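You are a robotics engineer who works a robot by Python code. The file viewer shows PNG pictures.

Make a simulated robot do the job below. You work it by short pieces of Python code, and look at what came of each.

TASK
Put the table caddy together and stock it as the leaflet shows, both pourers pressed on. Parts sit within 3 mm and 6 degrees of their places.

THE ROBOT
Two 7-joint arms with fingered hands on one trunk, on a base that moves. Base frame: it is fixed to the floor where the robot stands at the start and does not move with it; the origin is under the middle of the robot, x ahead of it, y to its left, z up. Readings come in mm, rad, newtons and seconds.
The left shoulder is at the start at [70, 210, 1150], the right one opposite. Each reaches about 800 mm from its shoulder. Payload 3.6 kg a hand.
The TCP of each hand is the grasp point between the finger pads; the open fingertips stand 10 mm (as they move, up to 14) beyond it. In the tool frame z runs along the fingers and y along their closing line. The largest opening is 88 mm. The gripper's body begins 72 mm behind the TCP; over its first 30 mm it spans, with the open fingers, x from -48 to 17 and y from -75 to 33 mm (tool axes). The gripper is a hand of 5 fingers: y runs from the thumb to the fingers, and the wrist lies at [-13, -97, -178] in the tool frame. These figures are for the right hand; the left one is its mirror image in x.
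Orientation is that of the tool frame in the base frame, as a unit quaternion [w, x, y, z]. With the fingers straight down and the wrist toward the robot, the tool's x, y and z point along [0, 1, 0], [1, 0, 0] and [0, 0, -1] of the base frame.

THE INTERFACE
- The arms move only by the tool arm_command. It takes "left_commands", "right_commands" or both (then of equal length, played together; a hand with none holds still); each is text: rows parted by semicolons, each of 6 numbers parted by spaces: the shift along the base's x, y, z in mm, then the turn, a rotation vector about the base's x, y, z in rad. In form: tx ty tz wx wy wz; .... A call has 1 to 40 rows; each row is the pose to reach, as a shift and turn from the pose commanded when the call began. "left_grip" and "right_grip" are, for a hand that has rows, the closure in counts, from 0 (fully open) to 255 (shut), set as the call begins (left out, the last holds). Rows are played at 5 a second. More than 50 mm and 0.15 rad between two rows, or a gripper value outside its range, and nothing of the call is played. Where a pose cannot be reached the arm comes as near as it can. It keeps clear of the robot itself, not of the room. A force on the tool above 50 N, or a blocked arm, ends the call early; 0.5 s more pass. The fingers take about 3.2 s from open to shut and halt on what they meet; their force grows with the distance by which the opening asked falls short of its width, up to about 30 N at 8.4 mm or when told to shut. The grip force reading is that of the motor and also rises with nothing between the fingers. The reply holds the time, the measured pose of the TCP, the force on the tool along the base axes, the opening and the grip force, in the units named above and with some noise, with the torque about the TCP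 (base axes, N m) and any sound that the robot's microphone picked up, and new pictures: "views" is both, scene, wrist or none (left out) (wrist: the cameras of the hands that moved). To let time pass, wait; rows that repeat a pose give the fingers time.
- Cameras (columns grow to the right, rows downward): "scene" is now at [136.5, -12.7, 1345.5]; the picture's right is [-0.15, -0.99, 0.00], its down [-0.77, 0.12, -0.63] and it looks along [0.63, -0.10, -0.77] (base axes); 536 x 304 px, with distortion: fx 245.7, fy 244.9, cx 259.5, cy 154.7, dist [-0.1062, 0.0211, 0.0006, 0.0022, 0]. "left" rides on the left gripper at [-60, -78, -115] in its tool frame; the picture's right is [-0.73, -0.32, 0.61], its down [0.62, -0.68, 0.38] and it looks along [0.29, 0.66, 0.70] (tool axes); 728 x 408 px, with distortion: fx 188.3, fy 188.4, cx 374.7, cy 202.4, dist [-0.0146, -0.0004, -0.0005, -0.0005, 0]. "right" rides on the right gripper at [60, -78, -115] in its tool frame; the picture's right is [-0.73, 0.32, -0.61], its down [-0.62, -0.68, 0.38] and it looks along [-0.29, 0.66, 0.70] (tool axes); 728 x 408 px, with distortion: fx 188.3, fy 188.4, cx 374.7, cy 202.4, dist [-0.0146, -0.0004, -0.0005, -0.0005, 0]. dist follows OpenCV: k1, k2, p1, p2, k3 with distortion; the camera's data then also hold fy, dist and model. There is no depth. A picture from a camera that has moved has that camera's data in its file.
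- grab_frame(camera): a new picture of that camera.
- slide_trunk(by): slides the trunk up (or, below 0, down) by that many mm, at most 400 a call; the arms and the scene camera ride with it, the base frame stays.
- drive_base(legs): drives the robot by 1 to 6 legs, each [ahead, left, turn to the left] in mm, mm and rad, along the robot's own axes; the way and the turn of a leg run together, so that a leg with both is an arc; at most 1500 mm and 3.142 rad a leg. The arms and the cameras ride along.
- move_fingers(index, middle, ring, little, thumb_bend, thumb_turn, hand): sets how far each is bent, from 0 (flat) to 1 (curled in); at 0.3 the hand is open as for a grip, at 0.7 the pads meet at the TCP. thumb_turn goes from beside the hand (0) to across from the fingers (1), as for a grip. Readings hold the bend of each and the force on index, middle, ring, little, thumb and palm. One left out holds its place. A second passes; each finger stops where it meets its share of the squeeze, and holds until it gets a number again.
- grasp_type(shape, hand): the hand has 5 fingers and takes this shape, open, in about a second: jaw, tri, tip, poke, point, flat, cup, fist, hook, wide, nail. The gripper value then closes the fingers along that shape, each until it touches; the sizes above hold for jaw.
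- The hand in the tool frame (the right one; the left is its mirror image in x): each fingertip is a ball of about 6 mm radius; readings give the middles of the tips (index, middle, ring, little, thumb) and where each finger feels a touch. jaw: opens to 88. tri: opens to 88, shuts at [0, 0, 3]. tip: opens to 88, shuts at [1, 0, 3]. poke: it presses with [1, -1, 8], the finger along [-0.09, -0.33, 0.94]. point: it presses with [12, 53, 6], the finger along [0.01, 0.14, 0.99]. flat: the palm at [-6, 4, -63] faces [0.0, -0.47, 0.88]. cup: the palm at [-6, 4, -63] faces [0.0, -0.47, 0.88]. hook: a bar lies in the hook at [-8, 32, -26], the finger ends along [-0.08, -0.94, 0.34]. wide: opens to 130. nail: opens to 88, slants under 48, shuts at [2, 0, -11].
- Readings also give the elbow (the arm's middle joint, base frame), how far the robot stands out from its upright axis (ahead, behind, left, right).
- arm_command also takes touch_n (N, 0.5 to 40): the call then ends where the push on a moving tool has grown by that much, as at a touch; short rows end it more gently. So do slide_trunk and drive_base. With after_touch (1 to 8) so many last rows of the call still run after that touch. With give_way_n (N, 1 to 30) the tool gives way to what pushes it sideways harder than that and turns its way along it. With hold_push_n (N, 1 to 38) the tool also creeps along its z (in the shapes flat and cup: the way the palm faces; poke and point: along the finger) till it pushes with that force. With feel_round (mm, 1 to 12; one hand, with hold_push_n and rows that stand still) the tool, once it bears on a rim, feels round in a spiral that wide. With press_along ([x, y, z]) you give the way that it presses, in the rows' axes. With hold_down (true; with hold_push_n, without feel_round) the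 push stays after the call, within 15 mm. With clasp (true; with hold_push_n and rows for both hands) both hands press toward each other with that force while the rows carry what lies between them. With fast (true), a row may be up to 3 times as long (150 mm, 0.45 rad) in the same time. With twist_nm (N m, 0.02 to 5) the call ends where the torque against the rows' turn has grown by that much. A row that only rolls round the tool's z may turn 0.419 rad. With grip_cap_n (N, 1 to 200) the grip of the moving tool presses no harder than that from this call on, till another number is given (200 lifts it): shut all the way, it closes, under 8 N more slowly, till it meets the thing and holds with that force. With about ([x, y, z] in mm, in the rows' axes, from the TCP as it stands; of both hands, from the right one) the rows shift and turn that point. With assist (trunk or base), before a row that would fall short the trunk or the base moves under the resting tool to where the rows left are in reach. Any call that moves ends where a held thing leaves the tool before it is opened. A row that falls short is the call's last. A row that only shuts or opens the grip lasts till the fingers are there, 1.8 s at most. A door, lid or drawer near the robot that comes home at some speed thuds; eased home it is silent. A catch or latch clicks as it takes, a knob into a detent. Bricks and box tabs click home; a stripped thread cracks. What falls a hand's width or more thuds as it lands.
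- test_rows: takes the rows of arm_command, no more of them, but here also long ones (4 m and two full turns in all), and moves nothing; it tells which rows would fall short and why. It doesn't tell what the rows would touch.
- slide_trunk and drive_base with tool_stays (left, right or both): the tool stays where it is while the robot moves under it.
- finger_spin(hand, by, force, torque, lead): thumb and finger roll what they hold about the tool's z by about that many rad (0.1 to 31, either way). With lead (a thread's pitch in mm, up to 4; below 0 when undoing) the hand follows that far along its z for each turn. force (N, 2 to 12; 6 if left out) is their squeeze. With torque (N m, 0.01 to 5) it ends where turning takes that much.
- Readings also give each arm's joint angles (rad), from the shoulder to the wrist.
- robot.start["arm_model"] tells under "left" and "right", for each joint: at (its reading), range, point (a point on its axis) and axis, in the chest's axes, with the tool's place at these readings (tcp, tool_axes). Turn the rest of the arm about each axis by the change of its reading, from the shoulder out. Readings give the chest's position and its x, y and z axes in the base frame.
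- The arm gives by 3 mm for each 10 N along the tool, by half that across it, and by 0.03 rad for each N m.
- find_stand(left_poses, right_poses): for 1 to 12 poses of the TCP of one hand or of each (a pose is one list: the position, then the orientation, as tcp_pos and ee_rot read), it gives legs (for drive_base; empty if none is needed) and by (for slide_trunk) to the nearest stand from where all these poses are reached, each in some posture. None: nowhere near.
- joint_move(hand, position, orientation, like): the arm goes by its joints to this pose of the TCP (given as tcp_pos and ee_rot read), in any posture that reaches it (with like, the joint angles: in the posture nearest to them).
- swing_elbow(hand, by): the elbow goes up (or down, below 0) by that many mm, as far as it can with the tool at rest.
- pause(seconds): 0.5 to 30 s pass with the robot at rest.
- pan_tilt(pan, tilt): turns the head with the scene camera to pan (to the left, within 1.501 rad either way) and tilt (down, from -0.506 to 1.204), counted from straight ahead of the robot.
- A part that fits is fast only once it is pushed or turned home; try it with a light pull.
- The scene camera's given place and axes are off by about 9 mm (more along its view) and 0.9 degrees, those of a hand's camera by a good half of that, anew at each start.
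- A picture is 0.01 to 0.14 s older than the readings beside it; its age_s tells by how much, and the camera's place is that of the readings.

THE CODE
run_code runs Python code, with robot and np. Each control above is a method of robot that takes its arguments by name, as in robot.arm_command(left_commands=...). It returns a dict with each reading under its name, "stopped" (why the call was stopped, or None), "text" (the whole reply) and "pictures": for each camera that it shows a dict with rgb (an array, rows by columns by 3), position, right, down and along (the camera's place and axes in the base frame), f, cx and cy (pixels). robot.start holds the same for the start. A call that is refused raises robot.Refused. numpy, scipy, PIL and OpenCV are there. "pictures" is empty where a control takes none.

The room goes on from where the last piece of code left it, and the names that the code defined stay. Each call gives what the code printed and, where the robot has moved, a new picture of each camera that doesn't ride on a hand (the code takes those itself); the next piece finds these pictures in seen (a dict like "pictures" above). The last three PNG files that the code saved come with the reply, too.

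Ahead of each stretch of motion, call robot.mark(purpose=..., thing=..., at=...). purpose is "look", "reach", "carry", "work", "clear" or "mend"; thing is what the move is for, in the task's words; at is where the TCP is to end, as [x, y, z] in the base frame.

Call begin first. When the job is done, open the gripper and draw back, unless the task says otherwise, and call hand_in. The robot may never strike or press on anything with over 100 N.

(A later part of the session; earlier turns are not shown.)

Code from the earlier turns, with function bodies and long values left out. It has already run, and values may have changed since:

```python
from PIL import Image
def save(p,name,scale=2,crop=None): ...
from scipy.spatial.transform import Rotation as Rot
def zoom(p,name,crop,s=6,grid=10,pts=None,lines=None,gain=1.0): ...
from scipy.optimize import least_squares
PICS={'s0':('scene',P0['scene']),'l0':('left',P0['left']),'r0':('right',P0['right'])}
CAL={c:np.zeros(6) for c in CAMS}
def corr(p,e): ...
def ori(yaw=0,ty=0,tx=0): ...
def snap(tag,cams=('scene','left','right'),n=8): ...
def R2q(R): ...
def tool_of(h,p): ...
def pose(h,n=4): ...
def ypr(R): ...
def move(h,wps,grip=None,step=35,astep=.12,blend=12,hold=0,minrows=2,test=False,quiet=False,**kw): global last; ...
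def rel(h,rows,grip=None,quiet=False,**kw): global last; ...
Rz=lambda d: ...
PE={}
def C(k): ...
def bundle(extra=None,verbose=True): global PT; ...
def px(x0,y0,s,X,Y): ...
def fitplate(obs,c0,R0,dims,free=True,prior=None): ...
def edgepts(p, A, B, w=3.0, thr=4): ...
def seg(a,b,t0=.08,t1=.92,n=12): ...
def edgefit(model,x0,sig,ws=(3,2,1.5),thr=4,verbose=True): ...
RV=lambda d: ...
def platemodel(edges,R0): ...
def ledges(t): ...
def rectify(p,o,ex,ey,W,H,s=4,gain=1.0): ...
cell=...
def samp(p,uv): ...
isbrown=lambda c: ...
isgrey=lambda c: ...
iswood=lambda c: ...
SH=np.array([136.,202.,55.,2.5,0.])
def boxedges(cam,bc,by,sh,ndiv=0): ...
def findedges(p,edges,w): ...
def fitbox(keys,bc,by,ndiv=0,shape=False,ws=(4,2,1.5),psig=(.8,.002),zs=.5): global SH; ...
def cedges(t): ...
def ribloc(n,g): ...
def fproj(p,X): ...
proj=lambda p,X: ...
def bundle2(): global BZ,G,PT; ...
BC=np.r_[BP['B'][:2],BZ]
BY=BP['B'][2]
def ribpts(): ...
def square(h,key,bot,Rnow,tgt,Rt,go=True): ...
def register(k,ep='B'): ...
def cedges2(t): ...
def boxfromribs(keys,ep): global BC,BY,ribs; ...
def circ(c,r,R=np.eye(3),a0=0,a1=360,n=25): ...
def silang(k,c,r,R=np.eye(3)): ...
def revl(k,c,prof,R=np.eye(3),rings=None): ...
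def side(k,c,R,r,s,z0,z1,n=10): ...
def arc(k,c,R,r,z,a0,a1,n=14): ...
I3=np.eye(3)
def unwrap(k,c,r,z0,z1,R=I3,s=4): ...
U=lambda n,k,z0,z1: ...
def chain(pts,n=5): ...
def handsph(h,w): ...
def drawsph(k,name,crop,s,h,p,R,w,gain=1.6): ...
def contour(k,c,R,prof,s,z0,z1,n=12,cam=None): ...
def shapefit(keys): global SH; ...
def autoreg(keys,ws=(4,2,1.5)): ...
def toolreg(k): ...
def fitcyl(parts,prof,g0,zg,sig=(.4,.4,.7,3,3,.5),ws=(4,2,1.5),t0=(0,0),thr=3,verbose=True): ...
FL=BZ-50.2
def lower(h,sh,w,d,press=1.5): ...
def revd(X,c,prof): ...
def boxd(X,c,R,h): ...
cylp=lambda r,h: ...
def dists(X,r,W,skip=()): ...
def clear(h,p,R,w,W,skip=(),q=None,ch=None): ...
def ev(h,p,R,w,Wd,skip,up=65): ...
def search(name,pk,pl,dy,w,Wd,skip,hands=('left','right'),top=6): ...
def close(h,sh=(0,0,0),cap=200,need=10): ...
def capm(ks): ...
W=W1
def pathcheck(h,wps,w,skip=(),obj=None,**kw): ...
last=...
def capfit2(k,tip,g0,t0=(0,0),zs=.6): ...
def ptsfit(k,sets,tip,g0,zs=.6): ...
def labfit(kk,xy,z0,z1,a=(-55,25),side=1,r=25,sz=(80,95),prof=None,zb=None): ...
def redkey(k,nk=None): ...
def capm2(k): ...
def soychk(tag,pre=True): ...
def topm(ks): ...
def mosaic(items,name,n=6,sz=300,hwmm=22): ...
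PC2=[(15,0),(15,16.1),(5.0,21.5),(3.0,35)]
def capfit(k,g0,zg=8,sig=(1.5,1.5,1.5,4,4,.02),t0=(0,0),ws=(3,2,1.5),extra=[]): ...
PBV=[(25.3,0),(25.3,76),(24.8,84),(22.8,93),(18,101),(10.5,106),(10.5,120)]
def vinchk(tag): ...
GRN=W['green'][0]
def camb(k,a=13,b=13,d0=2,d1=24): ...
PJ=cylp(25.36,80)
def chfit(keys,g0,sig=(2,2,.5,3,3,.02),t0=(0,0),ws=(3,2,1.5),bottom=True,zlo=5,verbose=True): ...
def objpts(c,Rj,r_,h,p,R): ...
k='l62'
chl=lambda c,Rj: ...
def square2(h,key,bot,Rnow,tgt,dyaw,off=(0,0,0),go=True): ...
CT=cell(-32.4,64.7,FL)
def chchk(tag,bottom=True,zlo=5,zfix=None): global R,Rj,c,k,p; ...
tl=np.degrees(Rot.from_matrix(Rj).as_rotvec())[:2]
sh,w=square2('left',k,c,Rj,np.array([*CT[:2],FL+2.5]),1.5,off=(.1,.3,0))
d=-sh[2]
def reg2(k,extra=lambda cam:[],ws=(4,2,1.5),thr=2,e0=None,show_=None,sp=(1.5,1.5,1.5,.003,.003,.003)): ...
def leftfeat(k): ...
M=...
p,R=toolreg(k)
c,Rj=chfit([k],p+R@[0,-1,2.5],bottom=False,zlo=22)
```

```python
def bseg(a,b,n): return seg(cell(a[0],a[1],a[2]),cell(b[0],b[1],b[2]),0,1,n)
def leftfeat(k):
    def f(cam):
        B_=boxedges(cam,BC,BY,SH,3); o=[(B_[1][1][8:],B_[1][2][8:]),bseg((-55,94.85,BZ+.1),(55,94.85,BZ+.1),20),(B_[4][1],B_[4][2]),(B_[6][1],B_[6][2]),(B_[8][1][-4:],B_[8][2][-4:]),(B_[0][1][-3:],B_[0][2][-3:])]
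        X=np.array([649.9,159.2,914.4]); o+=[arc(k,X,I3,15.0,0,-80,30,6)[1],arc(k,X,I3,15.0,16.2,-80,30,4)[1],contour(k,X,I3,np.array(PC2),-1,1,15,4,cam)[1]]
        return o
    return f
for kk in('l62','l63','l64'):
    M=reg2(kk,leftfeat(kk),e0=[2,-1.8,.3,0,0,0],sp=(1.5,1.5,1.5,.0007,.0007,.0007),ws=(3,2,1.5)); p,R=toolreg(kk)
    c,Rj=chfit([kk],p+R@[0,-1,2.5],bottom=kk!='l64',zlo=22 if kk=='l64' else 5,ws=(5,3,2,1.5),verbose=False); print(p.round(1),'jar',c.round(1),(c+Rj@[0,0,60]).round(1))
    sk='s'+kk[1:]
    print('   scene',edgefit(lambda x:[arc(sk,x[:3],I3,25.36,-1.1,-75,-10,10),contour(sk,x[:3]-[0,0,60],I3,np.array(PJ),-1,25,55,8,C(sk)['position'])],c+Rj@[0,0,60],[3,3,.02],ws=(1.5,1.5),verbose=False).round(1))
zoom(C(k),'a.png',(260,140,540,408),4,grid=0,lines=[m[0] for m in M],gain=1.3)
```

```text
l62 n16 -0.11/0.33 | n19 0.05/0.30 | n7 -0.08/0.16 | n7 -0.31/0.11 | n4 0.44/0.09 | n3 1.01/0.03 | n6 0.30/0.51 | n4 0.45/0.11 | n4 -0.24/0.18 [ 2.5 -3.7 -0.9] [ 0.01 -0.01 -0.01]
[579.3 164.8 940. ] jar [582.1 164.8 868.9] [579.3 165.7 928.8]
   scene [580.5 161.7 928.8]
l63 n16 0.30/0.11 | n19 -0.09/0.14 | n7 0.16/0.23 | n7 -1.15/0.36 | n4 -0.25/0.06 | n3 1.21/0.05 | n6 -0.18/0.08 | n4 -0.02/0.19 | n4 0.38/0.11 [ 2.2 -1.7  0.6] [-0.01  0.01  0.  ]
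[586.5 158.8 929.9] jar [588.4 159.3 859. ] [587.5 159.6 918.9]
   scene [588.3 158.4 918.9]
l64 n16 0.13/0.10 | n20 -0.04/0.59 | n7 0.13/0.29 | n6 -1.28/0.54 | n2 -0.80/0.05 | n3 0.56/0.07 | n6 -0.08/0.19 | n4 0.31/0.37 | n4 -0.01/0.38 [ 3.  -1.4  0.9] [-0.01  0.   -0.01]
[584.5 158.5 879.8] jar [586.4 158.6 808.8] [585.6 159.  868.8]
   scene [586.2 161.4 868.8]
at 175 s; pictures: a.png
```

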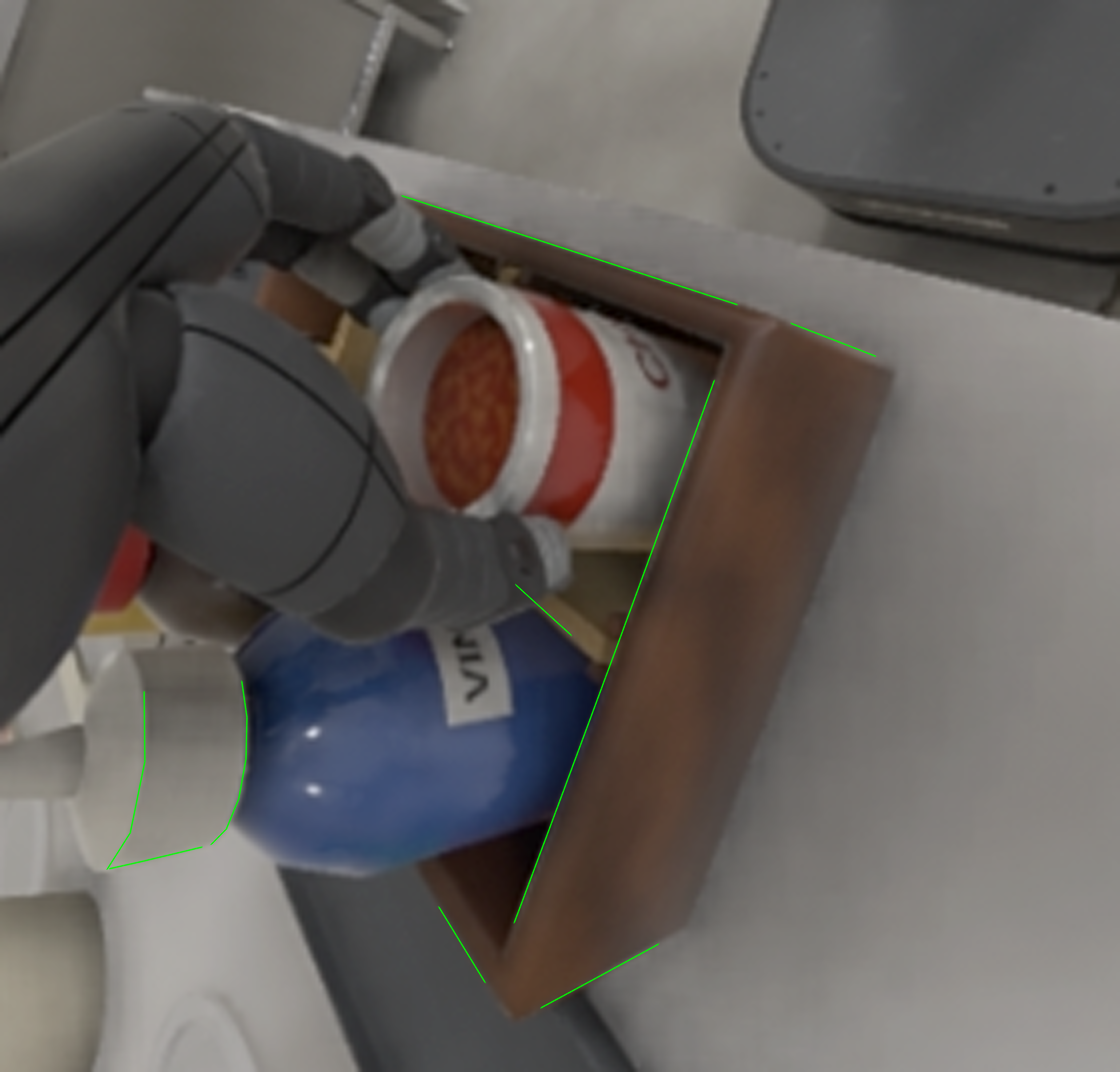

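```python
w=np.radians([.3,.6,.5])
r=rel('left',[[0,2.0,-.5,*w],[0,2.0,-3,*w],[0,2.0,-5.5,*w]])
def chchk2(tag):
    global c,Rj,p,R,k
    snap(tag,('scene','left')); k='l'+tag; autoreg(['s'+tag])
    reg2(k,leftfeat(k),e0=[2,-1.8,.3,0,0,0],sp=(1.5,1.5,1.5,.0007,.0007,.0007),ws=(4,3,2,1.5)); p,R=toolreg(k)
    c,Rj=chfit([k],p+R@[0,-1,2.5],bottom=False,zlo=25,sig=(2,2,2,3,3,.02),ws=(5,3,2,1.5)); print(p.round(1),'jar',c.round(1),'target',CT.round(1))
    zoom(C(k),'a.png',(300,120,540,330),5,grid=0,lines=chl(c,Rj),gain=1.3)
    Image.fromarray(np.vstack([unwrap(kk,c,25.5,20,66,Rj,s=4) for kk in(k,)])).save('b.png')
chchk2('65')
```

```text
t 175.9 stopped: None
   tcp_pos [586.4, 159.1, 880.5]
   wrist_force [-0.3, -1.1, 9.7]
   torque [-0.03, -0.01, 0.02]
   grip_width 39.5
   finger_force 15.5
   finger forces [7.7, 9.6, 0.0, 0.0, 16.3, 0.0]
   fingertips [[-6.9, 27.5, 3.5], [7.7, 25.1, 3.4], [21.0, -4.6, -55.6], [31.3, -4.9, -58.5], [1.4, -28.8, 2.0]]
   joint angles [1.496, 1.112, -1.785, 1.831, 2.162, -1.093, -1.719]
   ypr [  11.38   -0.58 -121.79] chest [161.7, -50.0, 1153.8]
  >> left_touch: [[-6.9, 22.9, 3.7], [6.7, 22.0, 3.6], -, -, [-0.3, -26.5, 2.8]]
  >> left joints allow a turn about the tool's z of: [2.269, -1.047]
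s65 n [2, 24, 7, 1, 0, 0, 7, 0, 17, 0, 15] rms 0.43 [0.1 0.2 0.1] [-0.03  0.    0.02]
l65 n16 0.11/0.09 | n20 -0.01/0.59 | n7 0.22/0.28 | n7 -1.27/0.51 | n4 -0.36/0.42 | n3 0.49/0.09 | n6 -0.04/0.17 | n4 0.43/0.33 | n4 0.01/0.09 [ 1.3 -0.9  0.7] [-0.01  0.   -0.01]
l65 n10 -0.04/0.26 | l65 n10 0.01/0.03 | l65 n13 -0.03/0.39 | l65 n14 0.02/0.38
x [586.1  160.67 876.9   -0.04   0.33   0.  ] 
sd [0.11 0.35 0.39 0.4  0.26 0.02]
[584.7 160.2 878.4] jar [585.7 160.6 808.4] target [585.7 161.4 805.5]
at 176 s; pictures: scene, a.png, b.png
```

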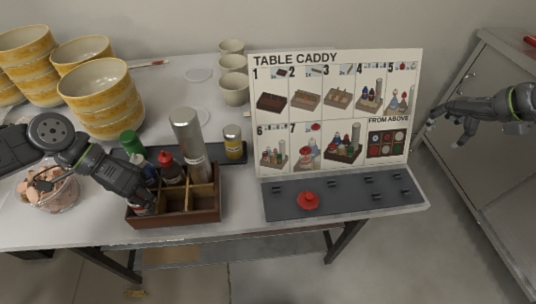

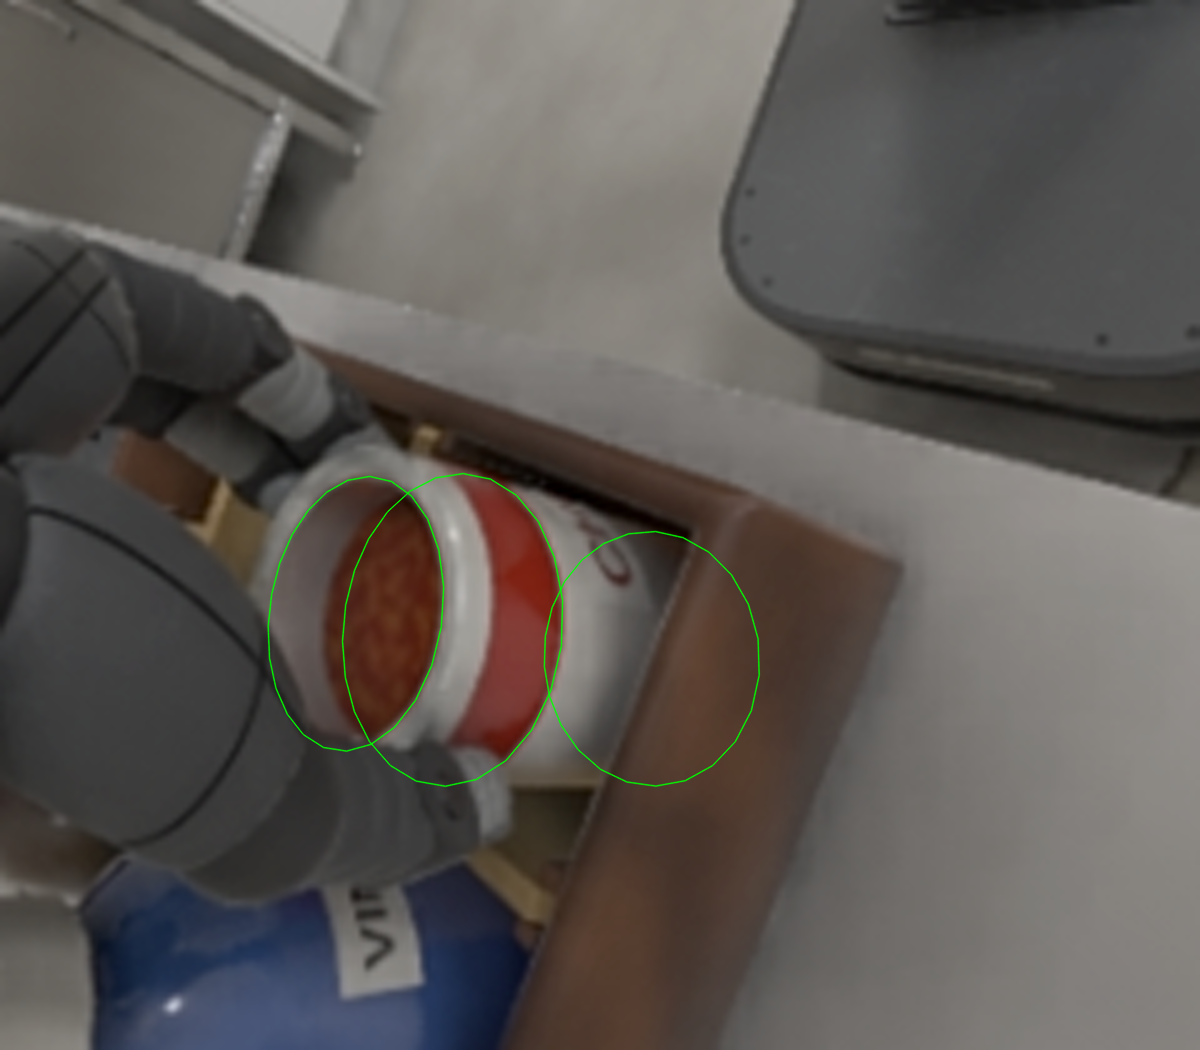

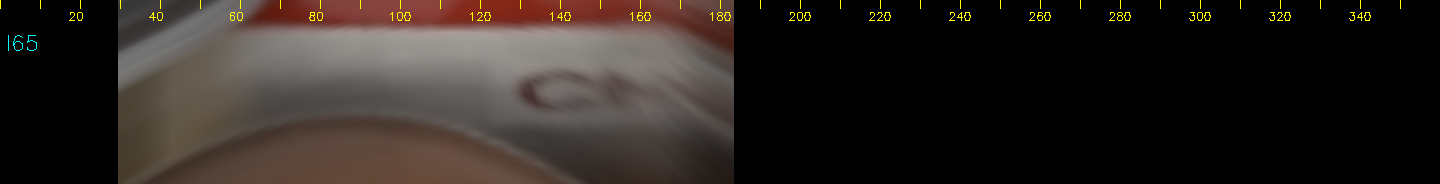

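```python
robot.mark(purpose='clear',thing='chili jar',at=[585,165,930])
r=rel('left',[[0,0,2.5]],grip=75,quiet=True); print(r['left_grip_width'],r['left_finger forces'],r['left_wrist_force'])
chchk2('66')
W['chili']=(np.array([*c[:2],808.]),[(25.5,0),(25.5,81)])
# green jar: label from the side views
ims=[]
for kk in PICS:
    if kk[0] in 'lr' and kk[1:].isdigit() and int(kk[1:])>=8:
        cam=C(kk); X=GRN+[0,0,40]; d=X-cam['position']; uv=proj(cam,X[None])[0]; az=np.degrees(np.arctan2(-d[1],-d[0]))%360
        if d@np.array(cam['along'])>0 and 20<uv[0]<710 and 10<uv[1]<400 and 20<az<178 and np.linalg.norm(d)<520: ims.append(unwrap(kk,GRN,23.5,20,66,s=3)); print(kk,az.round(),np.linalg.norm(d).round())
Image.fromarray(np.vstack(ims[:9])).save('c.png')
```

```text
47.2 [0.1, 0.5, 0.0, 0.0, 0.0, 0.0] [-1.0, 0.5, 0.2]
s66 n [2, 24, 7, 1, 0, 0, 7, 0, 16, 0, 15] rms 0.43 [0.1 0.2 0.1] [-0.03 -0.    0.03]
l66 n16 0.08/0.17 | n19 -0.06/0.56 | n7 0.25/0.34 | n7 -1.34/0.58 | n3 0.58/0.76 | n3 0.57/0.09 | n6 0.00/0.12 | n4 0.43/0.47 | n4 0.12/0.26 [-0.  -2.2  1.7] [-0.01  0.   -0.01]
l66 n10 -0.12/0.27 | l66 n10 0.10/0.15 | l66 n14 -0.07/0.47 | l66 n14 0.07/0.39
x [586.2  160.69 877.23   0.12   0.37   0.  ] 
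sd [0.11 0.35 0.36 0.37 0.27 0.02]
[585.  161.1 875.8] jar [585.7 160.8 808.7] target [585.7 161.4 805.5]
l29 159.0 423.0
l30 151.0 318.0
at 177 s; pictures: scene, a.png, b.png, c.png
```

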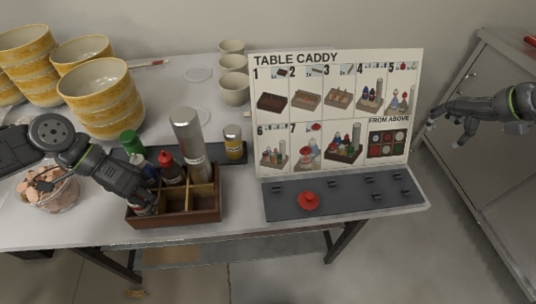

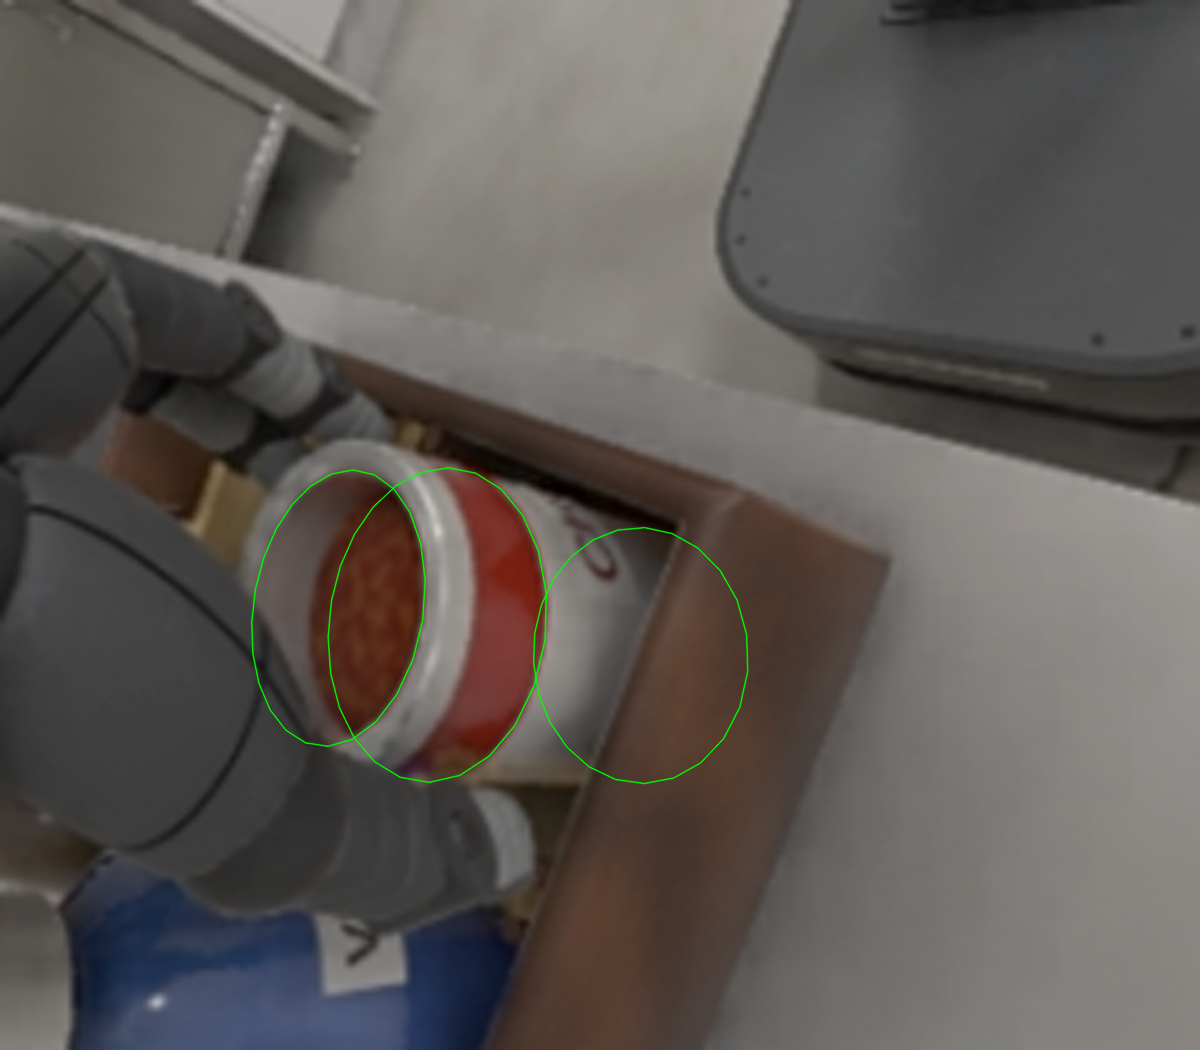

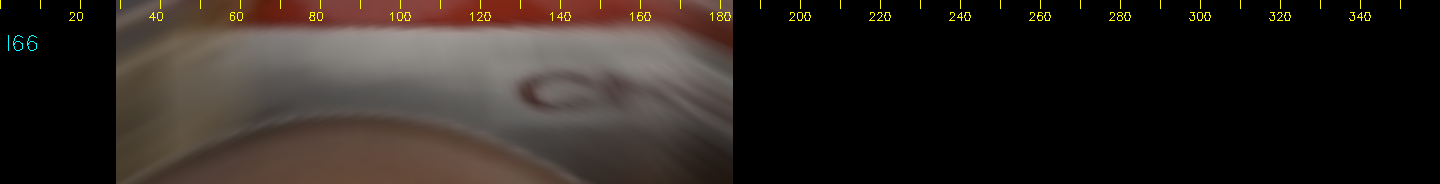

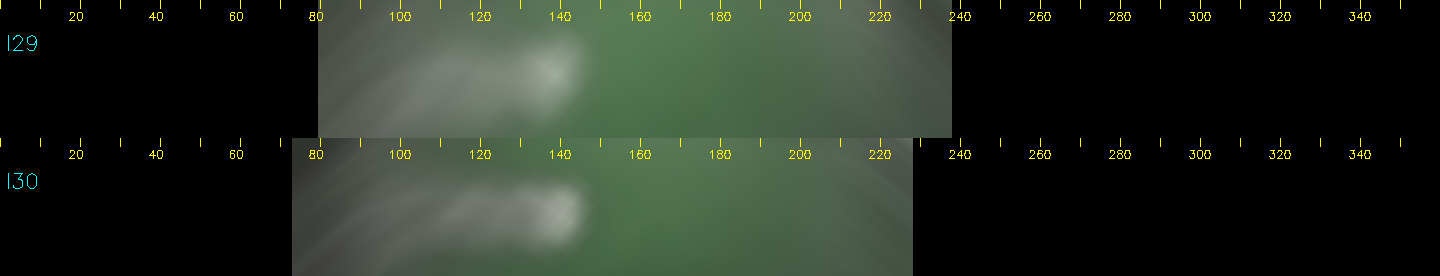

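```python
r=rel('left',[[0,0,0]],grip=75,quiet=True); print(r['time'],r['left_grip_width'],r['left_finger forces'],r['left_fingertips'])
p,R=pose('left'); Rg=ori(-28,0)
wps=[(p+[-1,0,48],R),([600,215,950],ori(-100,10)),([680,238,958],ori(-62,5)),([755,220,945],ori(-31,0)),([GRN[0]+1,GRN[1]+.5,922],Rg)]
rows=pathcheck('left',wps,62,step=36,astep=.135,blend=14)
```

```text
177.7 62.2 [0.0, 0.1, 0.0, 0.0, 0.1, 0.0] [[-7.2, 36.7, 2.5], [7.3, 37.5, 2.9], [20.1, -7.1, -47.0], [30.6, -6.7, -53.2], [0.2, -36.9, 1.6]]
586,162,889 chili:4 m0.26 | 586,164,915 chili:7 m0.24 | 590,177,931 chili:24 m0.23 | 594,196,940 blue:29 m0.25 | 601,212,948 blue:32 m0.26 | 615,219,951 blue:22 m0.30 | 631,223,953 blue:17 m0.33 | 647,228,954 blue:18 m0.36 | 662,233,956 blue:22 m0.39 | 679,236,957 blue:33 m0.42 | 696,233,955 blue:48 m0.45 | 715,229,951 green:47 m0.48 | 733,225,948 green:43 m0.49 | 751,220,943 bowl:36 m0.51 | 762,218,929 bowl:26 m0.53 | 766,217,922 green:20 m0.54
every row is in reach
at 178 s; pictures: scene
```

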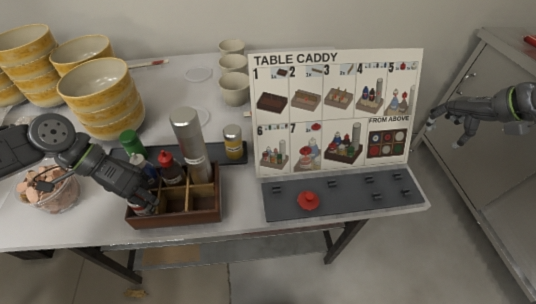

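```python
wps[0]=(p+[-1.5,-1.5,56],R)
robot.mark(purpose='reach',thing='green shaker',at=[766,218,887])
move('left',wps,step=36,astep=.135,blend=12)
snap('67',('scene','left')); autoreg(['l67','s67'])
k='l67'; p,R=toolreg(k); print(p,ypr(R))
zoom(C(k),'a.png',(330,190,480,300),8,grid=10,lines=revl(k,GRN,cylp(23,92)),gain=1.5)
save(PICS[k][1],'c.png',2)
```

```text
t 181.4 stopped: None
   tcp_pos [766.0, 214.8, 923.7]
   wrist_force [-0.4, 0.0, -0.5]
   torque [-0.03, 0.01, 0.02]
   grip_width 62.2
   finger_force 0.1
   finger forces [0.0, 0.0, 0.1, 0.1, 0.1, 0.0]
   fingertips [[-7.2, 36.7, 2.5], [7.3, 37.5, 2.9], [20.1, -7.1, -47.0], [30.6, -6.7, -53.2], [0.2, -36.9, 1.6]]
   joint angles [1.717, 0.96, -1.944, 1.541, 1.602, -0.672, 0.098]
   ypr [  0.08  -0.31 -28.15] chest [162.9, -50.0, 1153.5]
  >> left joints allow a turn about the tool's z of: [1.047, -2.094]
l67 n [6, 1, 19, 1, 7, 0, 0, 0, 5, 2, 1] rms 0.35 [0.1 0.2 1.8] [0.18 0.45 0.02]
s67 n [2, 24, 15, 1, 0, 0, 7, 0, 20, 10, 15] rms 0.46 [0.1 0.3 0.2] [-0.03  0.    0.01]
[766.57114579 215.0900095  920.70513438] [ -0.33   0.02 -28.33]
at 181 s; pictures: scene, a.png, c.png
```

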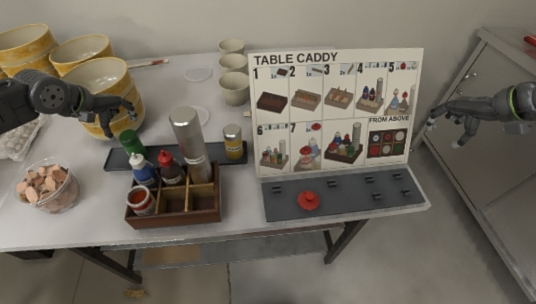

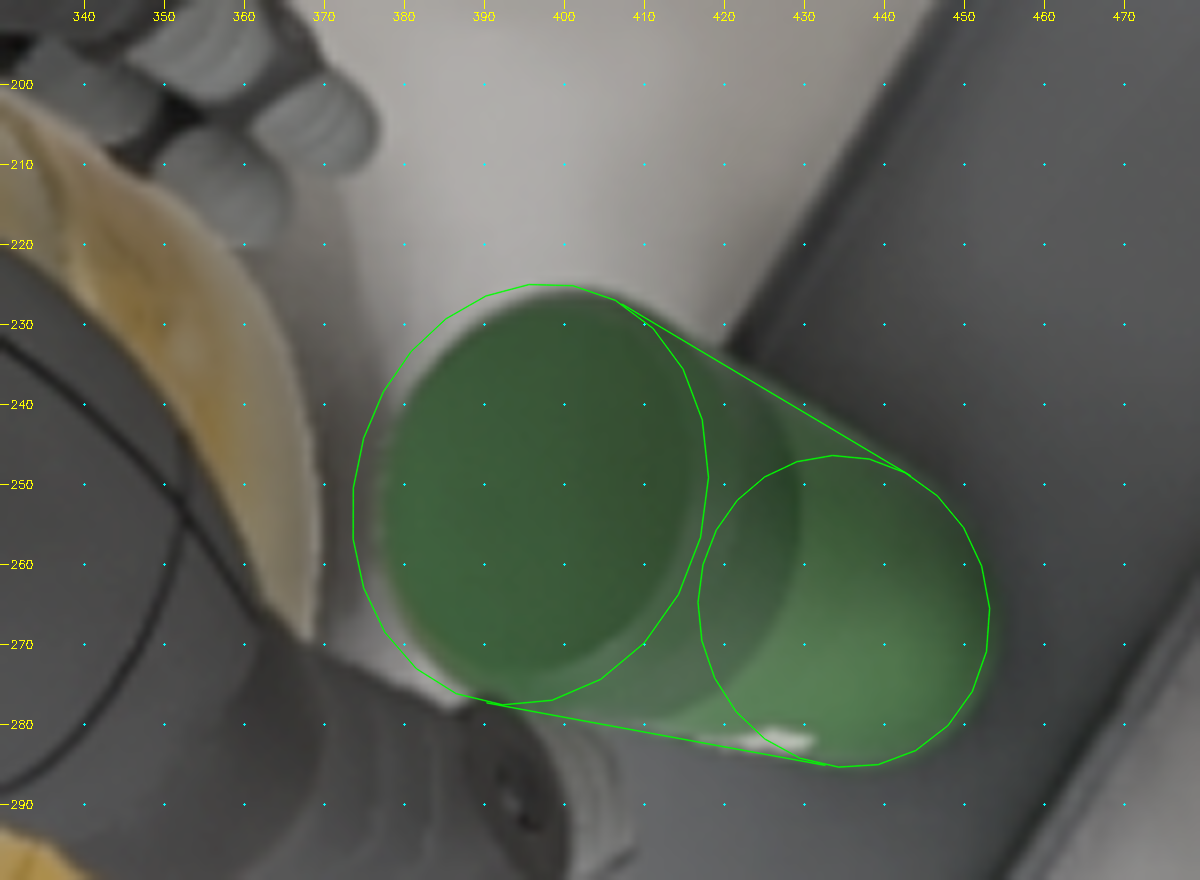

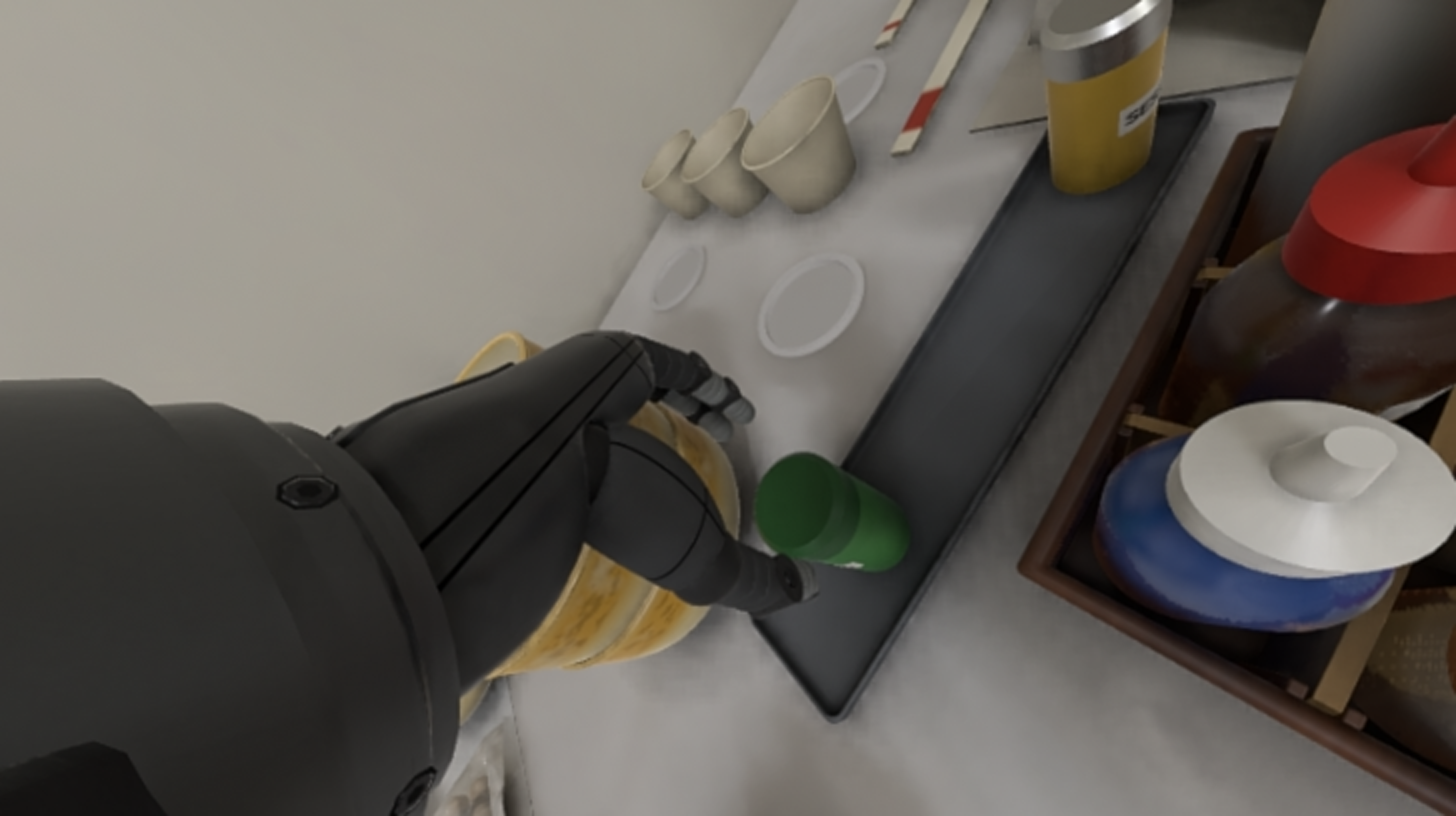

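```python
xg=edgefit(lambda x:[arc(k,x[:3],I3,x[3],0,-70,70),arc(k,x[:3],I3,x[5],x[4],-180,165,24),arc(k,x[:3],I3,x[3],x[6],-60,60)]+[contour(k,x[:3],I3,np.array(cylp(x[3],92)),s,5,75,10,C(k)['position']) for s in(1,-1)],[*GRN,23.2,90.5,20.3,70],[3,3,.5,1,2,1,3],ws=(3,2,1.5),thr=1.5)
GRN=xg[:3].copy(); ZG=xg[4]-12.5
shl=lambda c,Rj:[circ(c+Rj@[0,0,z],r_,Rj) for r_,z in((xg[3],0),(xg[5],xg[4]),(xg[3],xg[6]))]
zoom(C(k),'b.png',(360,210,470,300),9,grid=0,lines=shl(GRN,I3),gain=1.5)
PG=cylp(xg[3],90)
def shfit(k,g0,sig=(2,2,1.5,3,3,.02),t0=(0,0),ws=(3,2,1.5),bottom=True,zlo=5,verbose=True):
    m=1 if k[0]=='l' else -1
    parts=[(k,'side',zlo,75,m),(k,'side',zlo,42,-m),(k,'arc',xg[5],xg[4],-30*m,200*m),(k,'arc',xg[3],xg[6],-15*m,65*m)]+([(k,'arc',xg[3],0,-70,70)] if bottom else [])
    return fitcyl(parts,PG,g0,ZG,sig=sig,t0=t0,ws=ws,thr=1.5,verbose=verbose)
tg=GRN+[0,0,ZG]-R@[0,-.5,2.8]; sh=tg-p; print(sh,ev('left',tg,R,62,W,('green',),up=30))
if np.abs(sh[:2]).max()<5 and -40<sh[2]<-32:
    rel('left',[sh*[.6,.6,.17],sh*[1,1,.45],sh*[1,1,.72],sh*[1,1,.91],sh],quiet=True); print(last['left_wrist_force'],last['left_finger forces'])
    snap('68',('left',)); k='l68'; p,R=toolreg(k)
    c,Rj=shfit(k,p+R@[0,-.5,2.8],sig=(2,2,1.5,.05,.05,.02),ws=(4,3,2,1.5)); d=c+[0,0,ZG]-(p+R@[0,-.5,2.8]); print(d)
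    close('left',np.clip(d,-2,2),cap=16,need=8)
    snap('69',('left',)); k='l69'; p,R=toolreg(k)
    c,Rj=shfit(k,p+R@[0,-.5,2.8]); print(R.T@(c+Rj@[0,0,ZG]-p))
    zoom(C(k),'a.png',(330,195,480,295),8,grid=0,lines=shl(c,Rj),gain=1.5)
    Image.fromarray(np.vstack([unwrap('l67',GRN,23.5,20,66,s=4),unwrap(k,c,23.5,20,66,Rj,s=4),unwrap('l30',GRN,23.5,20,66,s=4)])).save('c.png')
```

```text
l67 n14 0.01/0.24 | l67 n21 0.02/0.58 | l67 n14 -0.00/0.34 | l67 n10 -0.05/0.09 | l67 n10 0.02/0.63
x [764.84 216.29 804.04  23.27  92.47  20.27  71.23] 
sd [0.34 0.11 0.5  0.16 0.53 0.13 0.51]
[ -1.27931431   0.97155    -33.90446156] ((np.float64(24.2), 'bowl'), np.float64(0.55))
[-0.4, 0.0, 0.1] [0.0, 0.0, 0.0, 0.0, 0.1, 0.1]
l68 n10 -0.13/0.13 | l68 n10 0.10/0.55 | l68 n12 0.13/0.17 | l68 n14 0.01/0.09 | l68 n14 0.07/0.45
x [765.95 217.21 884.03  -0.01  -0.    -0.  ] 
sd [0.24 0.08 0.38 0.05 0.05 0.02]
[ 1.38711778 -0.89391462 -2.1152505 ]
t 184.4 stopped: None
   tcp_pos [765.2, 214.7, 888.9]
   wrist_force [0.2, 0.0, 0.4]
   torque [-0.01, 0.01, -0.03]
   grip_width 37.9
   finger_force 16.2
   finger forces [7.9, 7.7, 0.0, 0.1, 15.7, 0.0]
   fingertips [[-7.3, 26.7, 2.6], [6.9, 24.9, 3.1], [21.2, -5.3, -49.8], [29.2, -6.5, -55.5], [-0.3, -27.6, 3.1]]
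   joint angles [1.641, 0.946, -1.95, 1.515, 1.567, -0.6, 0.098]
   ypr [  0.08  -0.31 -28.15] chest [162.8, -50.0, 1153.5]
  >> left_mean force: [0.02, 0.11, 0.07]
  >> left_touch: [[-7.9, 23.0, 2.6], [6.1, 21.2, 3.0], -, -, [0.4, -23.0, 2.8]]
  >> left joints allow a turn about the tool's z of: [1.222, -2.094]
l69 n10 -0.02/0.14 | l69 n10 0.09/0.80 | l69 n14 0.07/0.42 | l69 n14 -0.01/0.10 | l69 n14 0.04/0.47
x [766.05 217.3  884.53   0.17   0.01   0.  ] 
sd [0.35 0.1  0.52 0.13 0.18 0.02]
[-0.29020871 -0.1332289   2.80912038]
at 184 s; pictures: scene, b.png, a.png, c.png
```

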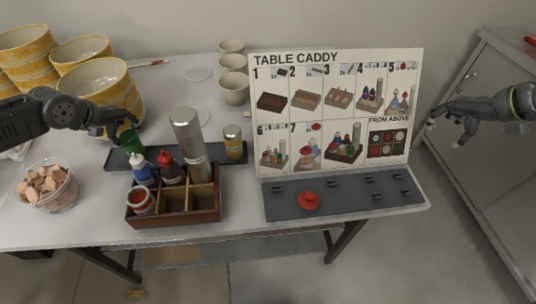

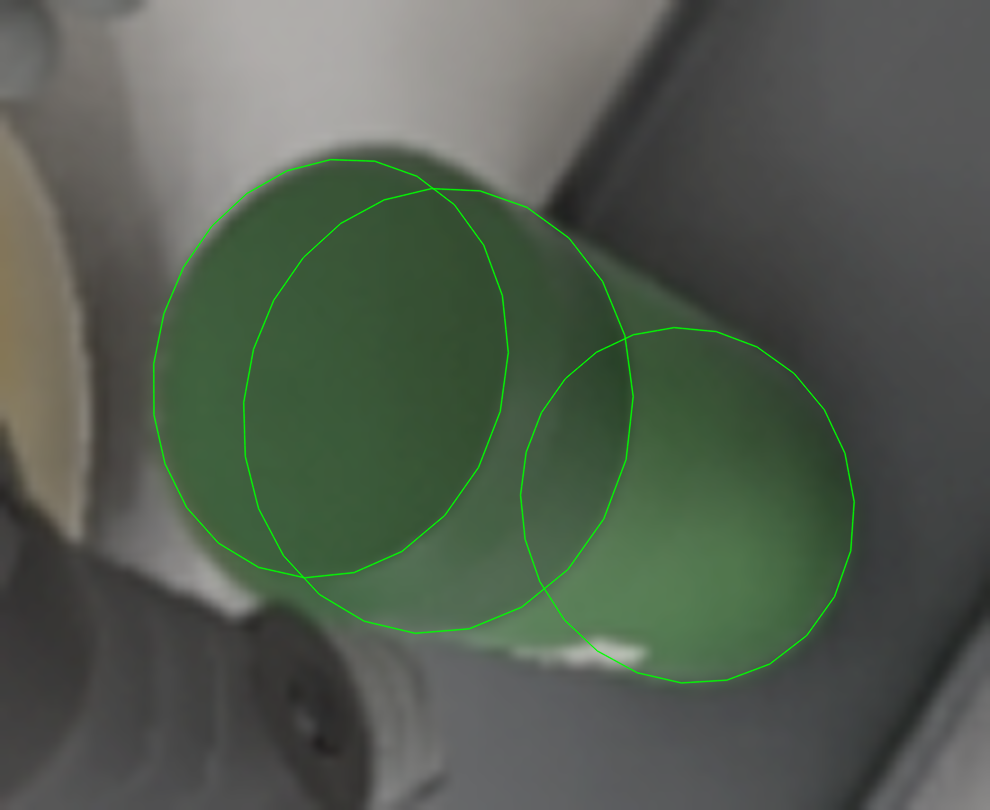

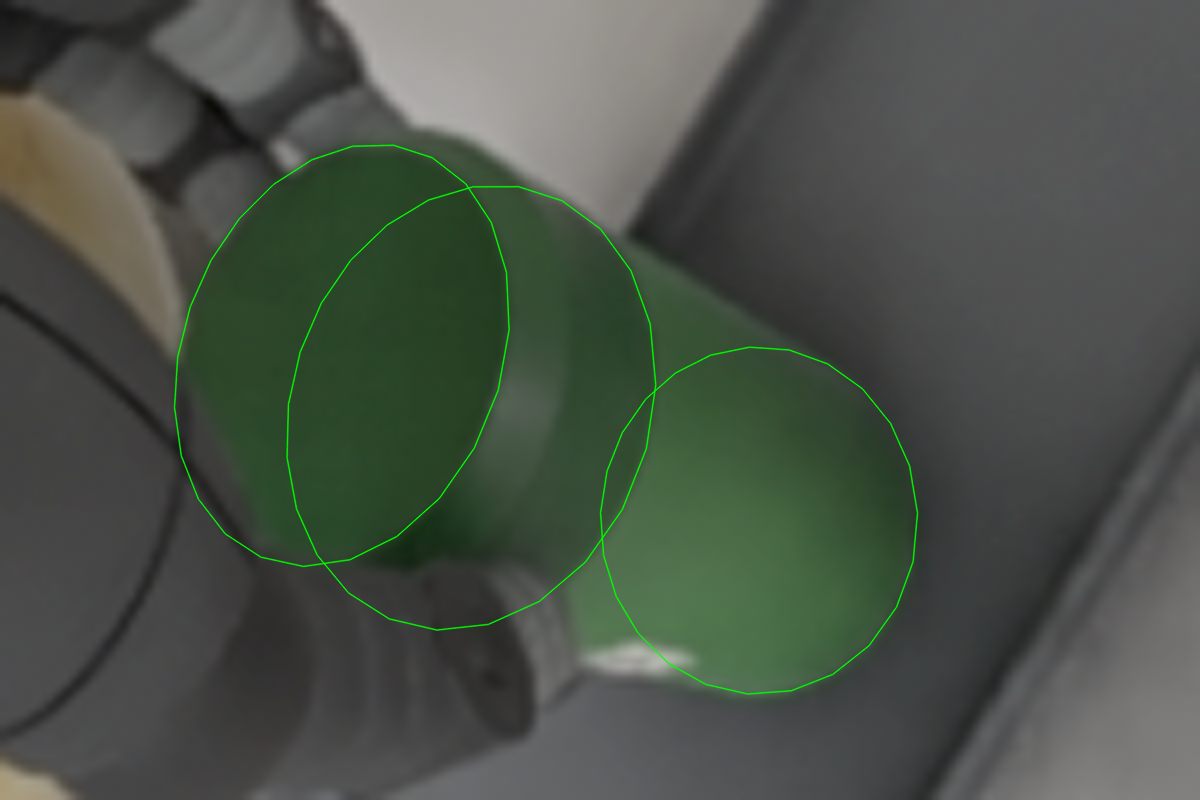

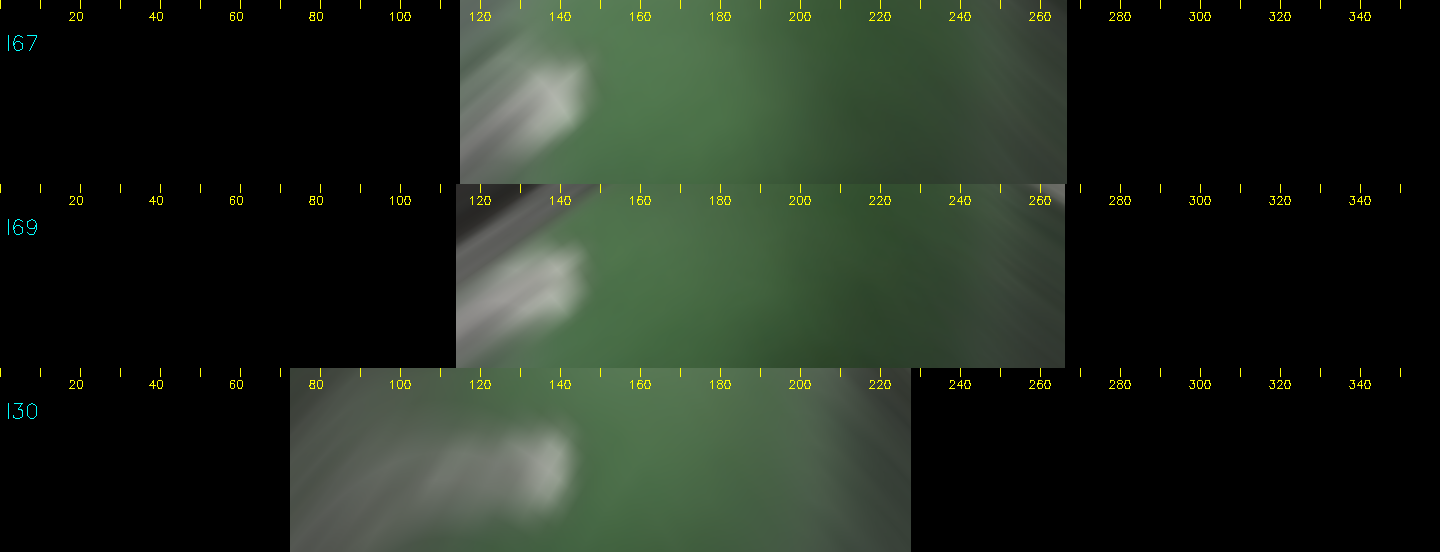

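```python
p,R=pose('left'); obj=objpts(c,Rj,23.4,92,p,R); bt=R.T@(c-p)
Rt=ori(62,0); tg=cell(-32.4,-64.7,BZ+14)-Rt@bt-[2,0,0]; print(tg)
A=[(p+[0,0,45],ori(-28)),([725,230,965],ori(0)),([650,236,985],ori(35)),([590,205,990],ori(55)),([574,110,990],ori(62)),([578,50,972],Rt),(tg,Rt)]
B=[(p+[0,0,45],ori(-28)),([725,230,965],ori(-8)),([650,236,985],ori(20)),([590,205,990],ori(40)),([574,110,990],ori(56)),([578,50,972],Rt),(tg,Rt)]
for wps in(A,B): rows=pathcheck('left',wps,42,skip=('green',),obj=obj,step=30,astep=.12,blend=14); print()
for y_ in(56,62,68): print(y_,ev('left',cell(-32.4,-64.7,891),ori(y_,0),58,W,('green',)),ev('left',cell(-32.4,-64.7,891),ori(y_,-3),58,W,('green',)))
```

```text
[581.01852419  32.55935958 952.42969976]
766,217,898 bowl:23 m0.58 | 765,217,920 bowl:23 m0.52 | 759,219,937 bowl:26 m0.47 | 749,222,945 bowl:33 m0.47 | 739,225,953 obj-box:39 m0.44 | 729,228,960 obj-box:37 m0.39 | 717,230,966 obj-box:36 m0.33 | 703,231,970 obj-box:36 m0.26 | 688,232,974 obj-blue:35 m0.20 | 674,234,978 obj-blue:31 m0.14 | 659,235,982 obj-blue:30 m0.10 | 642,231,985 obj-blue:27 m0.08 | 623,222,987 obj-blue:23 m0.07 | 603,211,988 obj-chili:18 m0.00 | 589,193,989 obj-chili:18 m0.00 | 583,165,989 obj-chili:18 m0.00 | 578,136,989 obj-chili:18 m0.04 | 575,107,987 obj-chili:17 m0.08 | 576,78,980 obj-chili:24 m0.12 | 578,52,969 obj-steel:25 m0.15 | 580,37,958 steel:19 m0.16 | 581,32,952 obj-box:14 m0.17
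every row is in reach

766,217,897 bowl:23 m0.60 | 765,217,920 bowl:23 m0.54 | 757,220,938 bowl:27 m0.48 | 743,224,950 bowl:37 m0.46 | 729,228,960 obj-box:37 m0.42 | 713,230,967 obj-box:36 m0.37 | 695,232,972 obj-box:36 m0.30 | 677,233,977 obj-blue:32 m0.23 | 659,234,982 obj-blue:30 m0.16 | 641,230,985 obj-blue:26 m0.09 | 621,221,987 obj-blue:23 m0.06 | 601,210,989 obj-chili:18 m0.06 | 588,191,989 obj-chili:18 m0.04 | 583,163,989 obj-chili:18 m0.04 | 578,134,989 obj-chili:18 m0.06 | 575,106,987 obj-chili:17 m0.09 | 576,78,980 obj-chili:24 m0.13 | 578,52,969 obj-steel:25 m0.15 | 580,37,957 steel:18 m0.16 | 581,32,952 obj-box:14 m0.17
every row is in reach

56 ((np.float64(11.4), 'steel'), np.float64(0.15)) ((np.float64(13.9), 'steel'), np.float64(0.12))
62 ((np.float64(13.7), 'steel'), np.float64(0.14)) ((np.float64(16.7), 'steel'), np.float64(0.08))
68 ((np.float64(16.0), 'steel'), np.float64(0.13)) ((np.float64(19.0), 'steel'), np.float64(0.05))
at 184 s; pictures: scene
```

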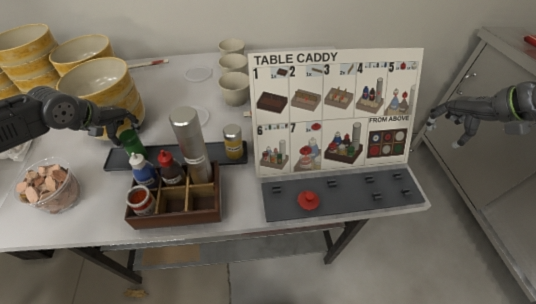

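```python
robot.mark(purpose='carry',thing='green shaker',at=[583,32,891])
move('left',B,step=30,astep=.12,blend=14)
GT=cell(-32.4,-64.7,808.)
def grchk(tag,h='left',bottom=True,zlo=5,ws=(5,3,2,1.5),crop=(290,100,540,340),sc=(160,130,250,230)):
    global c,Rj,p,R,k
    snap(tag,('scene',h)); k=h[0]+tag; autoreg([k,'s'+tag]); p,R=toolreg(k); print(p,ypr(R))
    c,Rj=shfit(k,p+R@[0,-.4,2.8],ws=ws,bottom=bottom,zlo=zlo); print('jar',c,R.T@(c+Rj@[0,0,ZG]-p))
    M=boxedges(C(k)['position'],BC,BY,SH,3)
    zoom(C(k),'a.png',crop,4,grid=0,lines=shl(c,Rj)+[m[1] for m in M if m[0]],gain=1.3)
    Image.fromarray(np.vstack([unwrap(kk,c,23.5,20,66,Rj,s=4) for kk in(k,'s'+tag)])).save('b.png')
    zoom(C('s'+tag),'c.png',sc,8,grid=0,gain=1.3,lines=shl(c,Rj))
grchk('70')
```

```text
t 189.6 stopped: None
   tcp_pos [580.5, 31.4, 954.6]
   wrist_force [-0.3, 0.4, -0.3]
   torque [-0.03, 0.01, 0.0]
   grip_width 36.8
   finger_force 15.8
   finger forces [8.0, 7.8, 0.1, 0.0, 15.8, 0.0]
   fingertips [[-7.3, 26.7, 2.6], [7.1, 25.2, 4.1], [22.3, -4.1, -54.5], [30.8, -4.6, -59.3], [-0.3, -27.6, 3.1]]
   joint angles [2.321, 0.016, -2.365, 2.059, 1.791, -1.251, 2.735]
   ypr [-0.11 -0.03 61.98] chest [163.2, -50.0, 1153.1]
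  >> left_touch: [[-6.7, 23.5, 2.5], [6.7, 22.2, 3.1], -, -, [-0.3, -22.7, 3.3]]
  >> left joints allow a turn about the tool's z of: [1.92, -0.873]
l70 n [0, 7, 1, 0, 0, 0, 0, 5, 23, 2, 4] rms 0.19 [1.4 0.3 0.5] [-0.03  0.03 -0.03]
s70 n [0, 24, 15, 1, 0, 0, 7, 0, 9, 9, 7] rms 0.44 [0.1 0.1 0.1] [-0.01 -0.   -0.02]
[581.06708753  32.08764459 951.37097624] [ 0.13  0.13 62.04]
l70 n10 -0.08/0.32 | l70 n7 -0.15/0.37 | l70 n13 -0.12/0.83 | l70 n14 0.04/0.37 | l70 n14 -0.02/0.19
x [581.75  31.46 949.37  -0.11   0.82   0.  ] 
sd [0.16 0.39 0.58 0.19 0.17 0.02]
jar [580.60230078  31.30058715 869.41245287] [-0.89829487 -0.2331865   1.99942188]
at 190 s; pictures: scene, a.png, b.png, c.png
```

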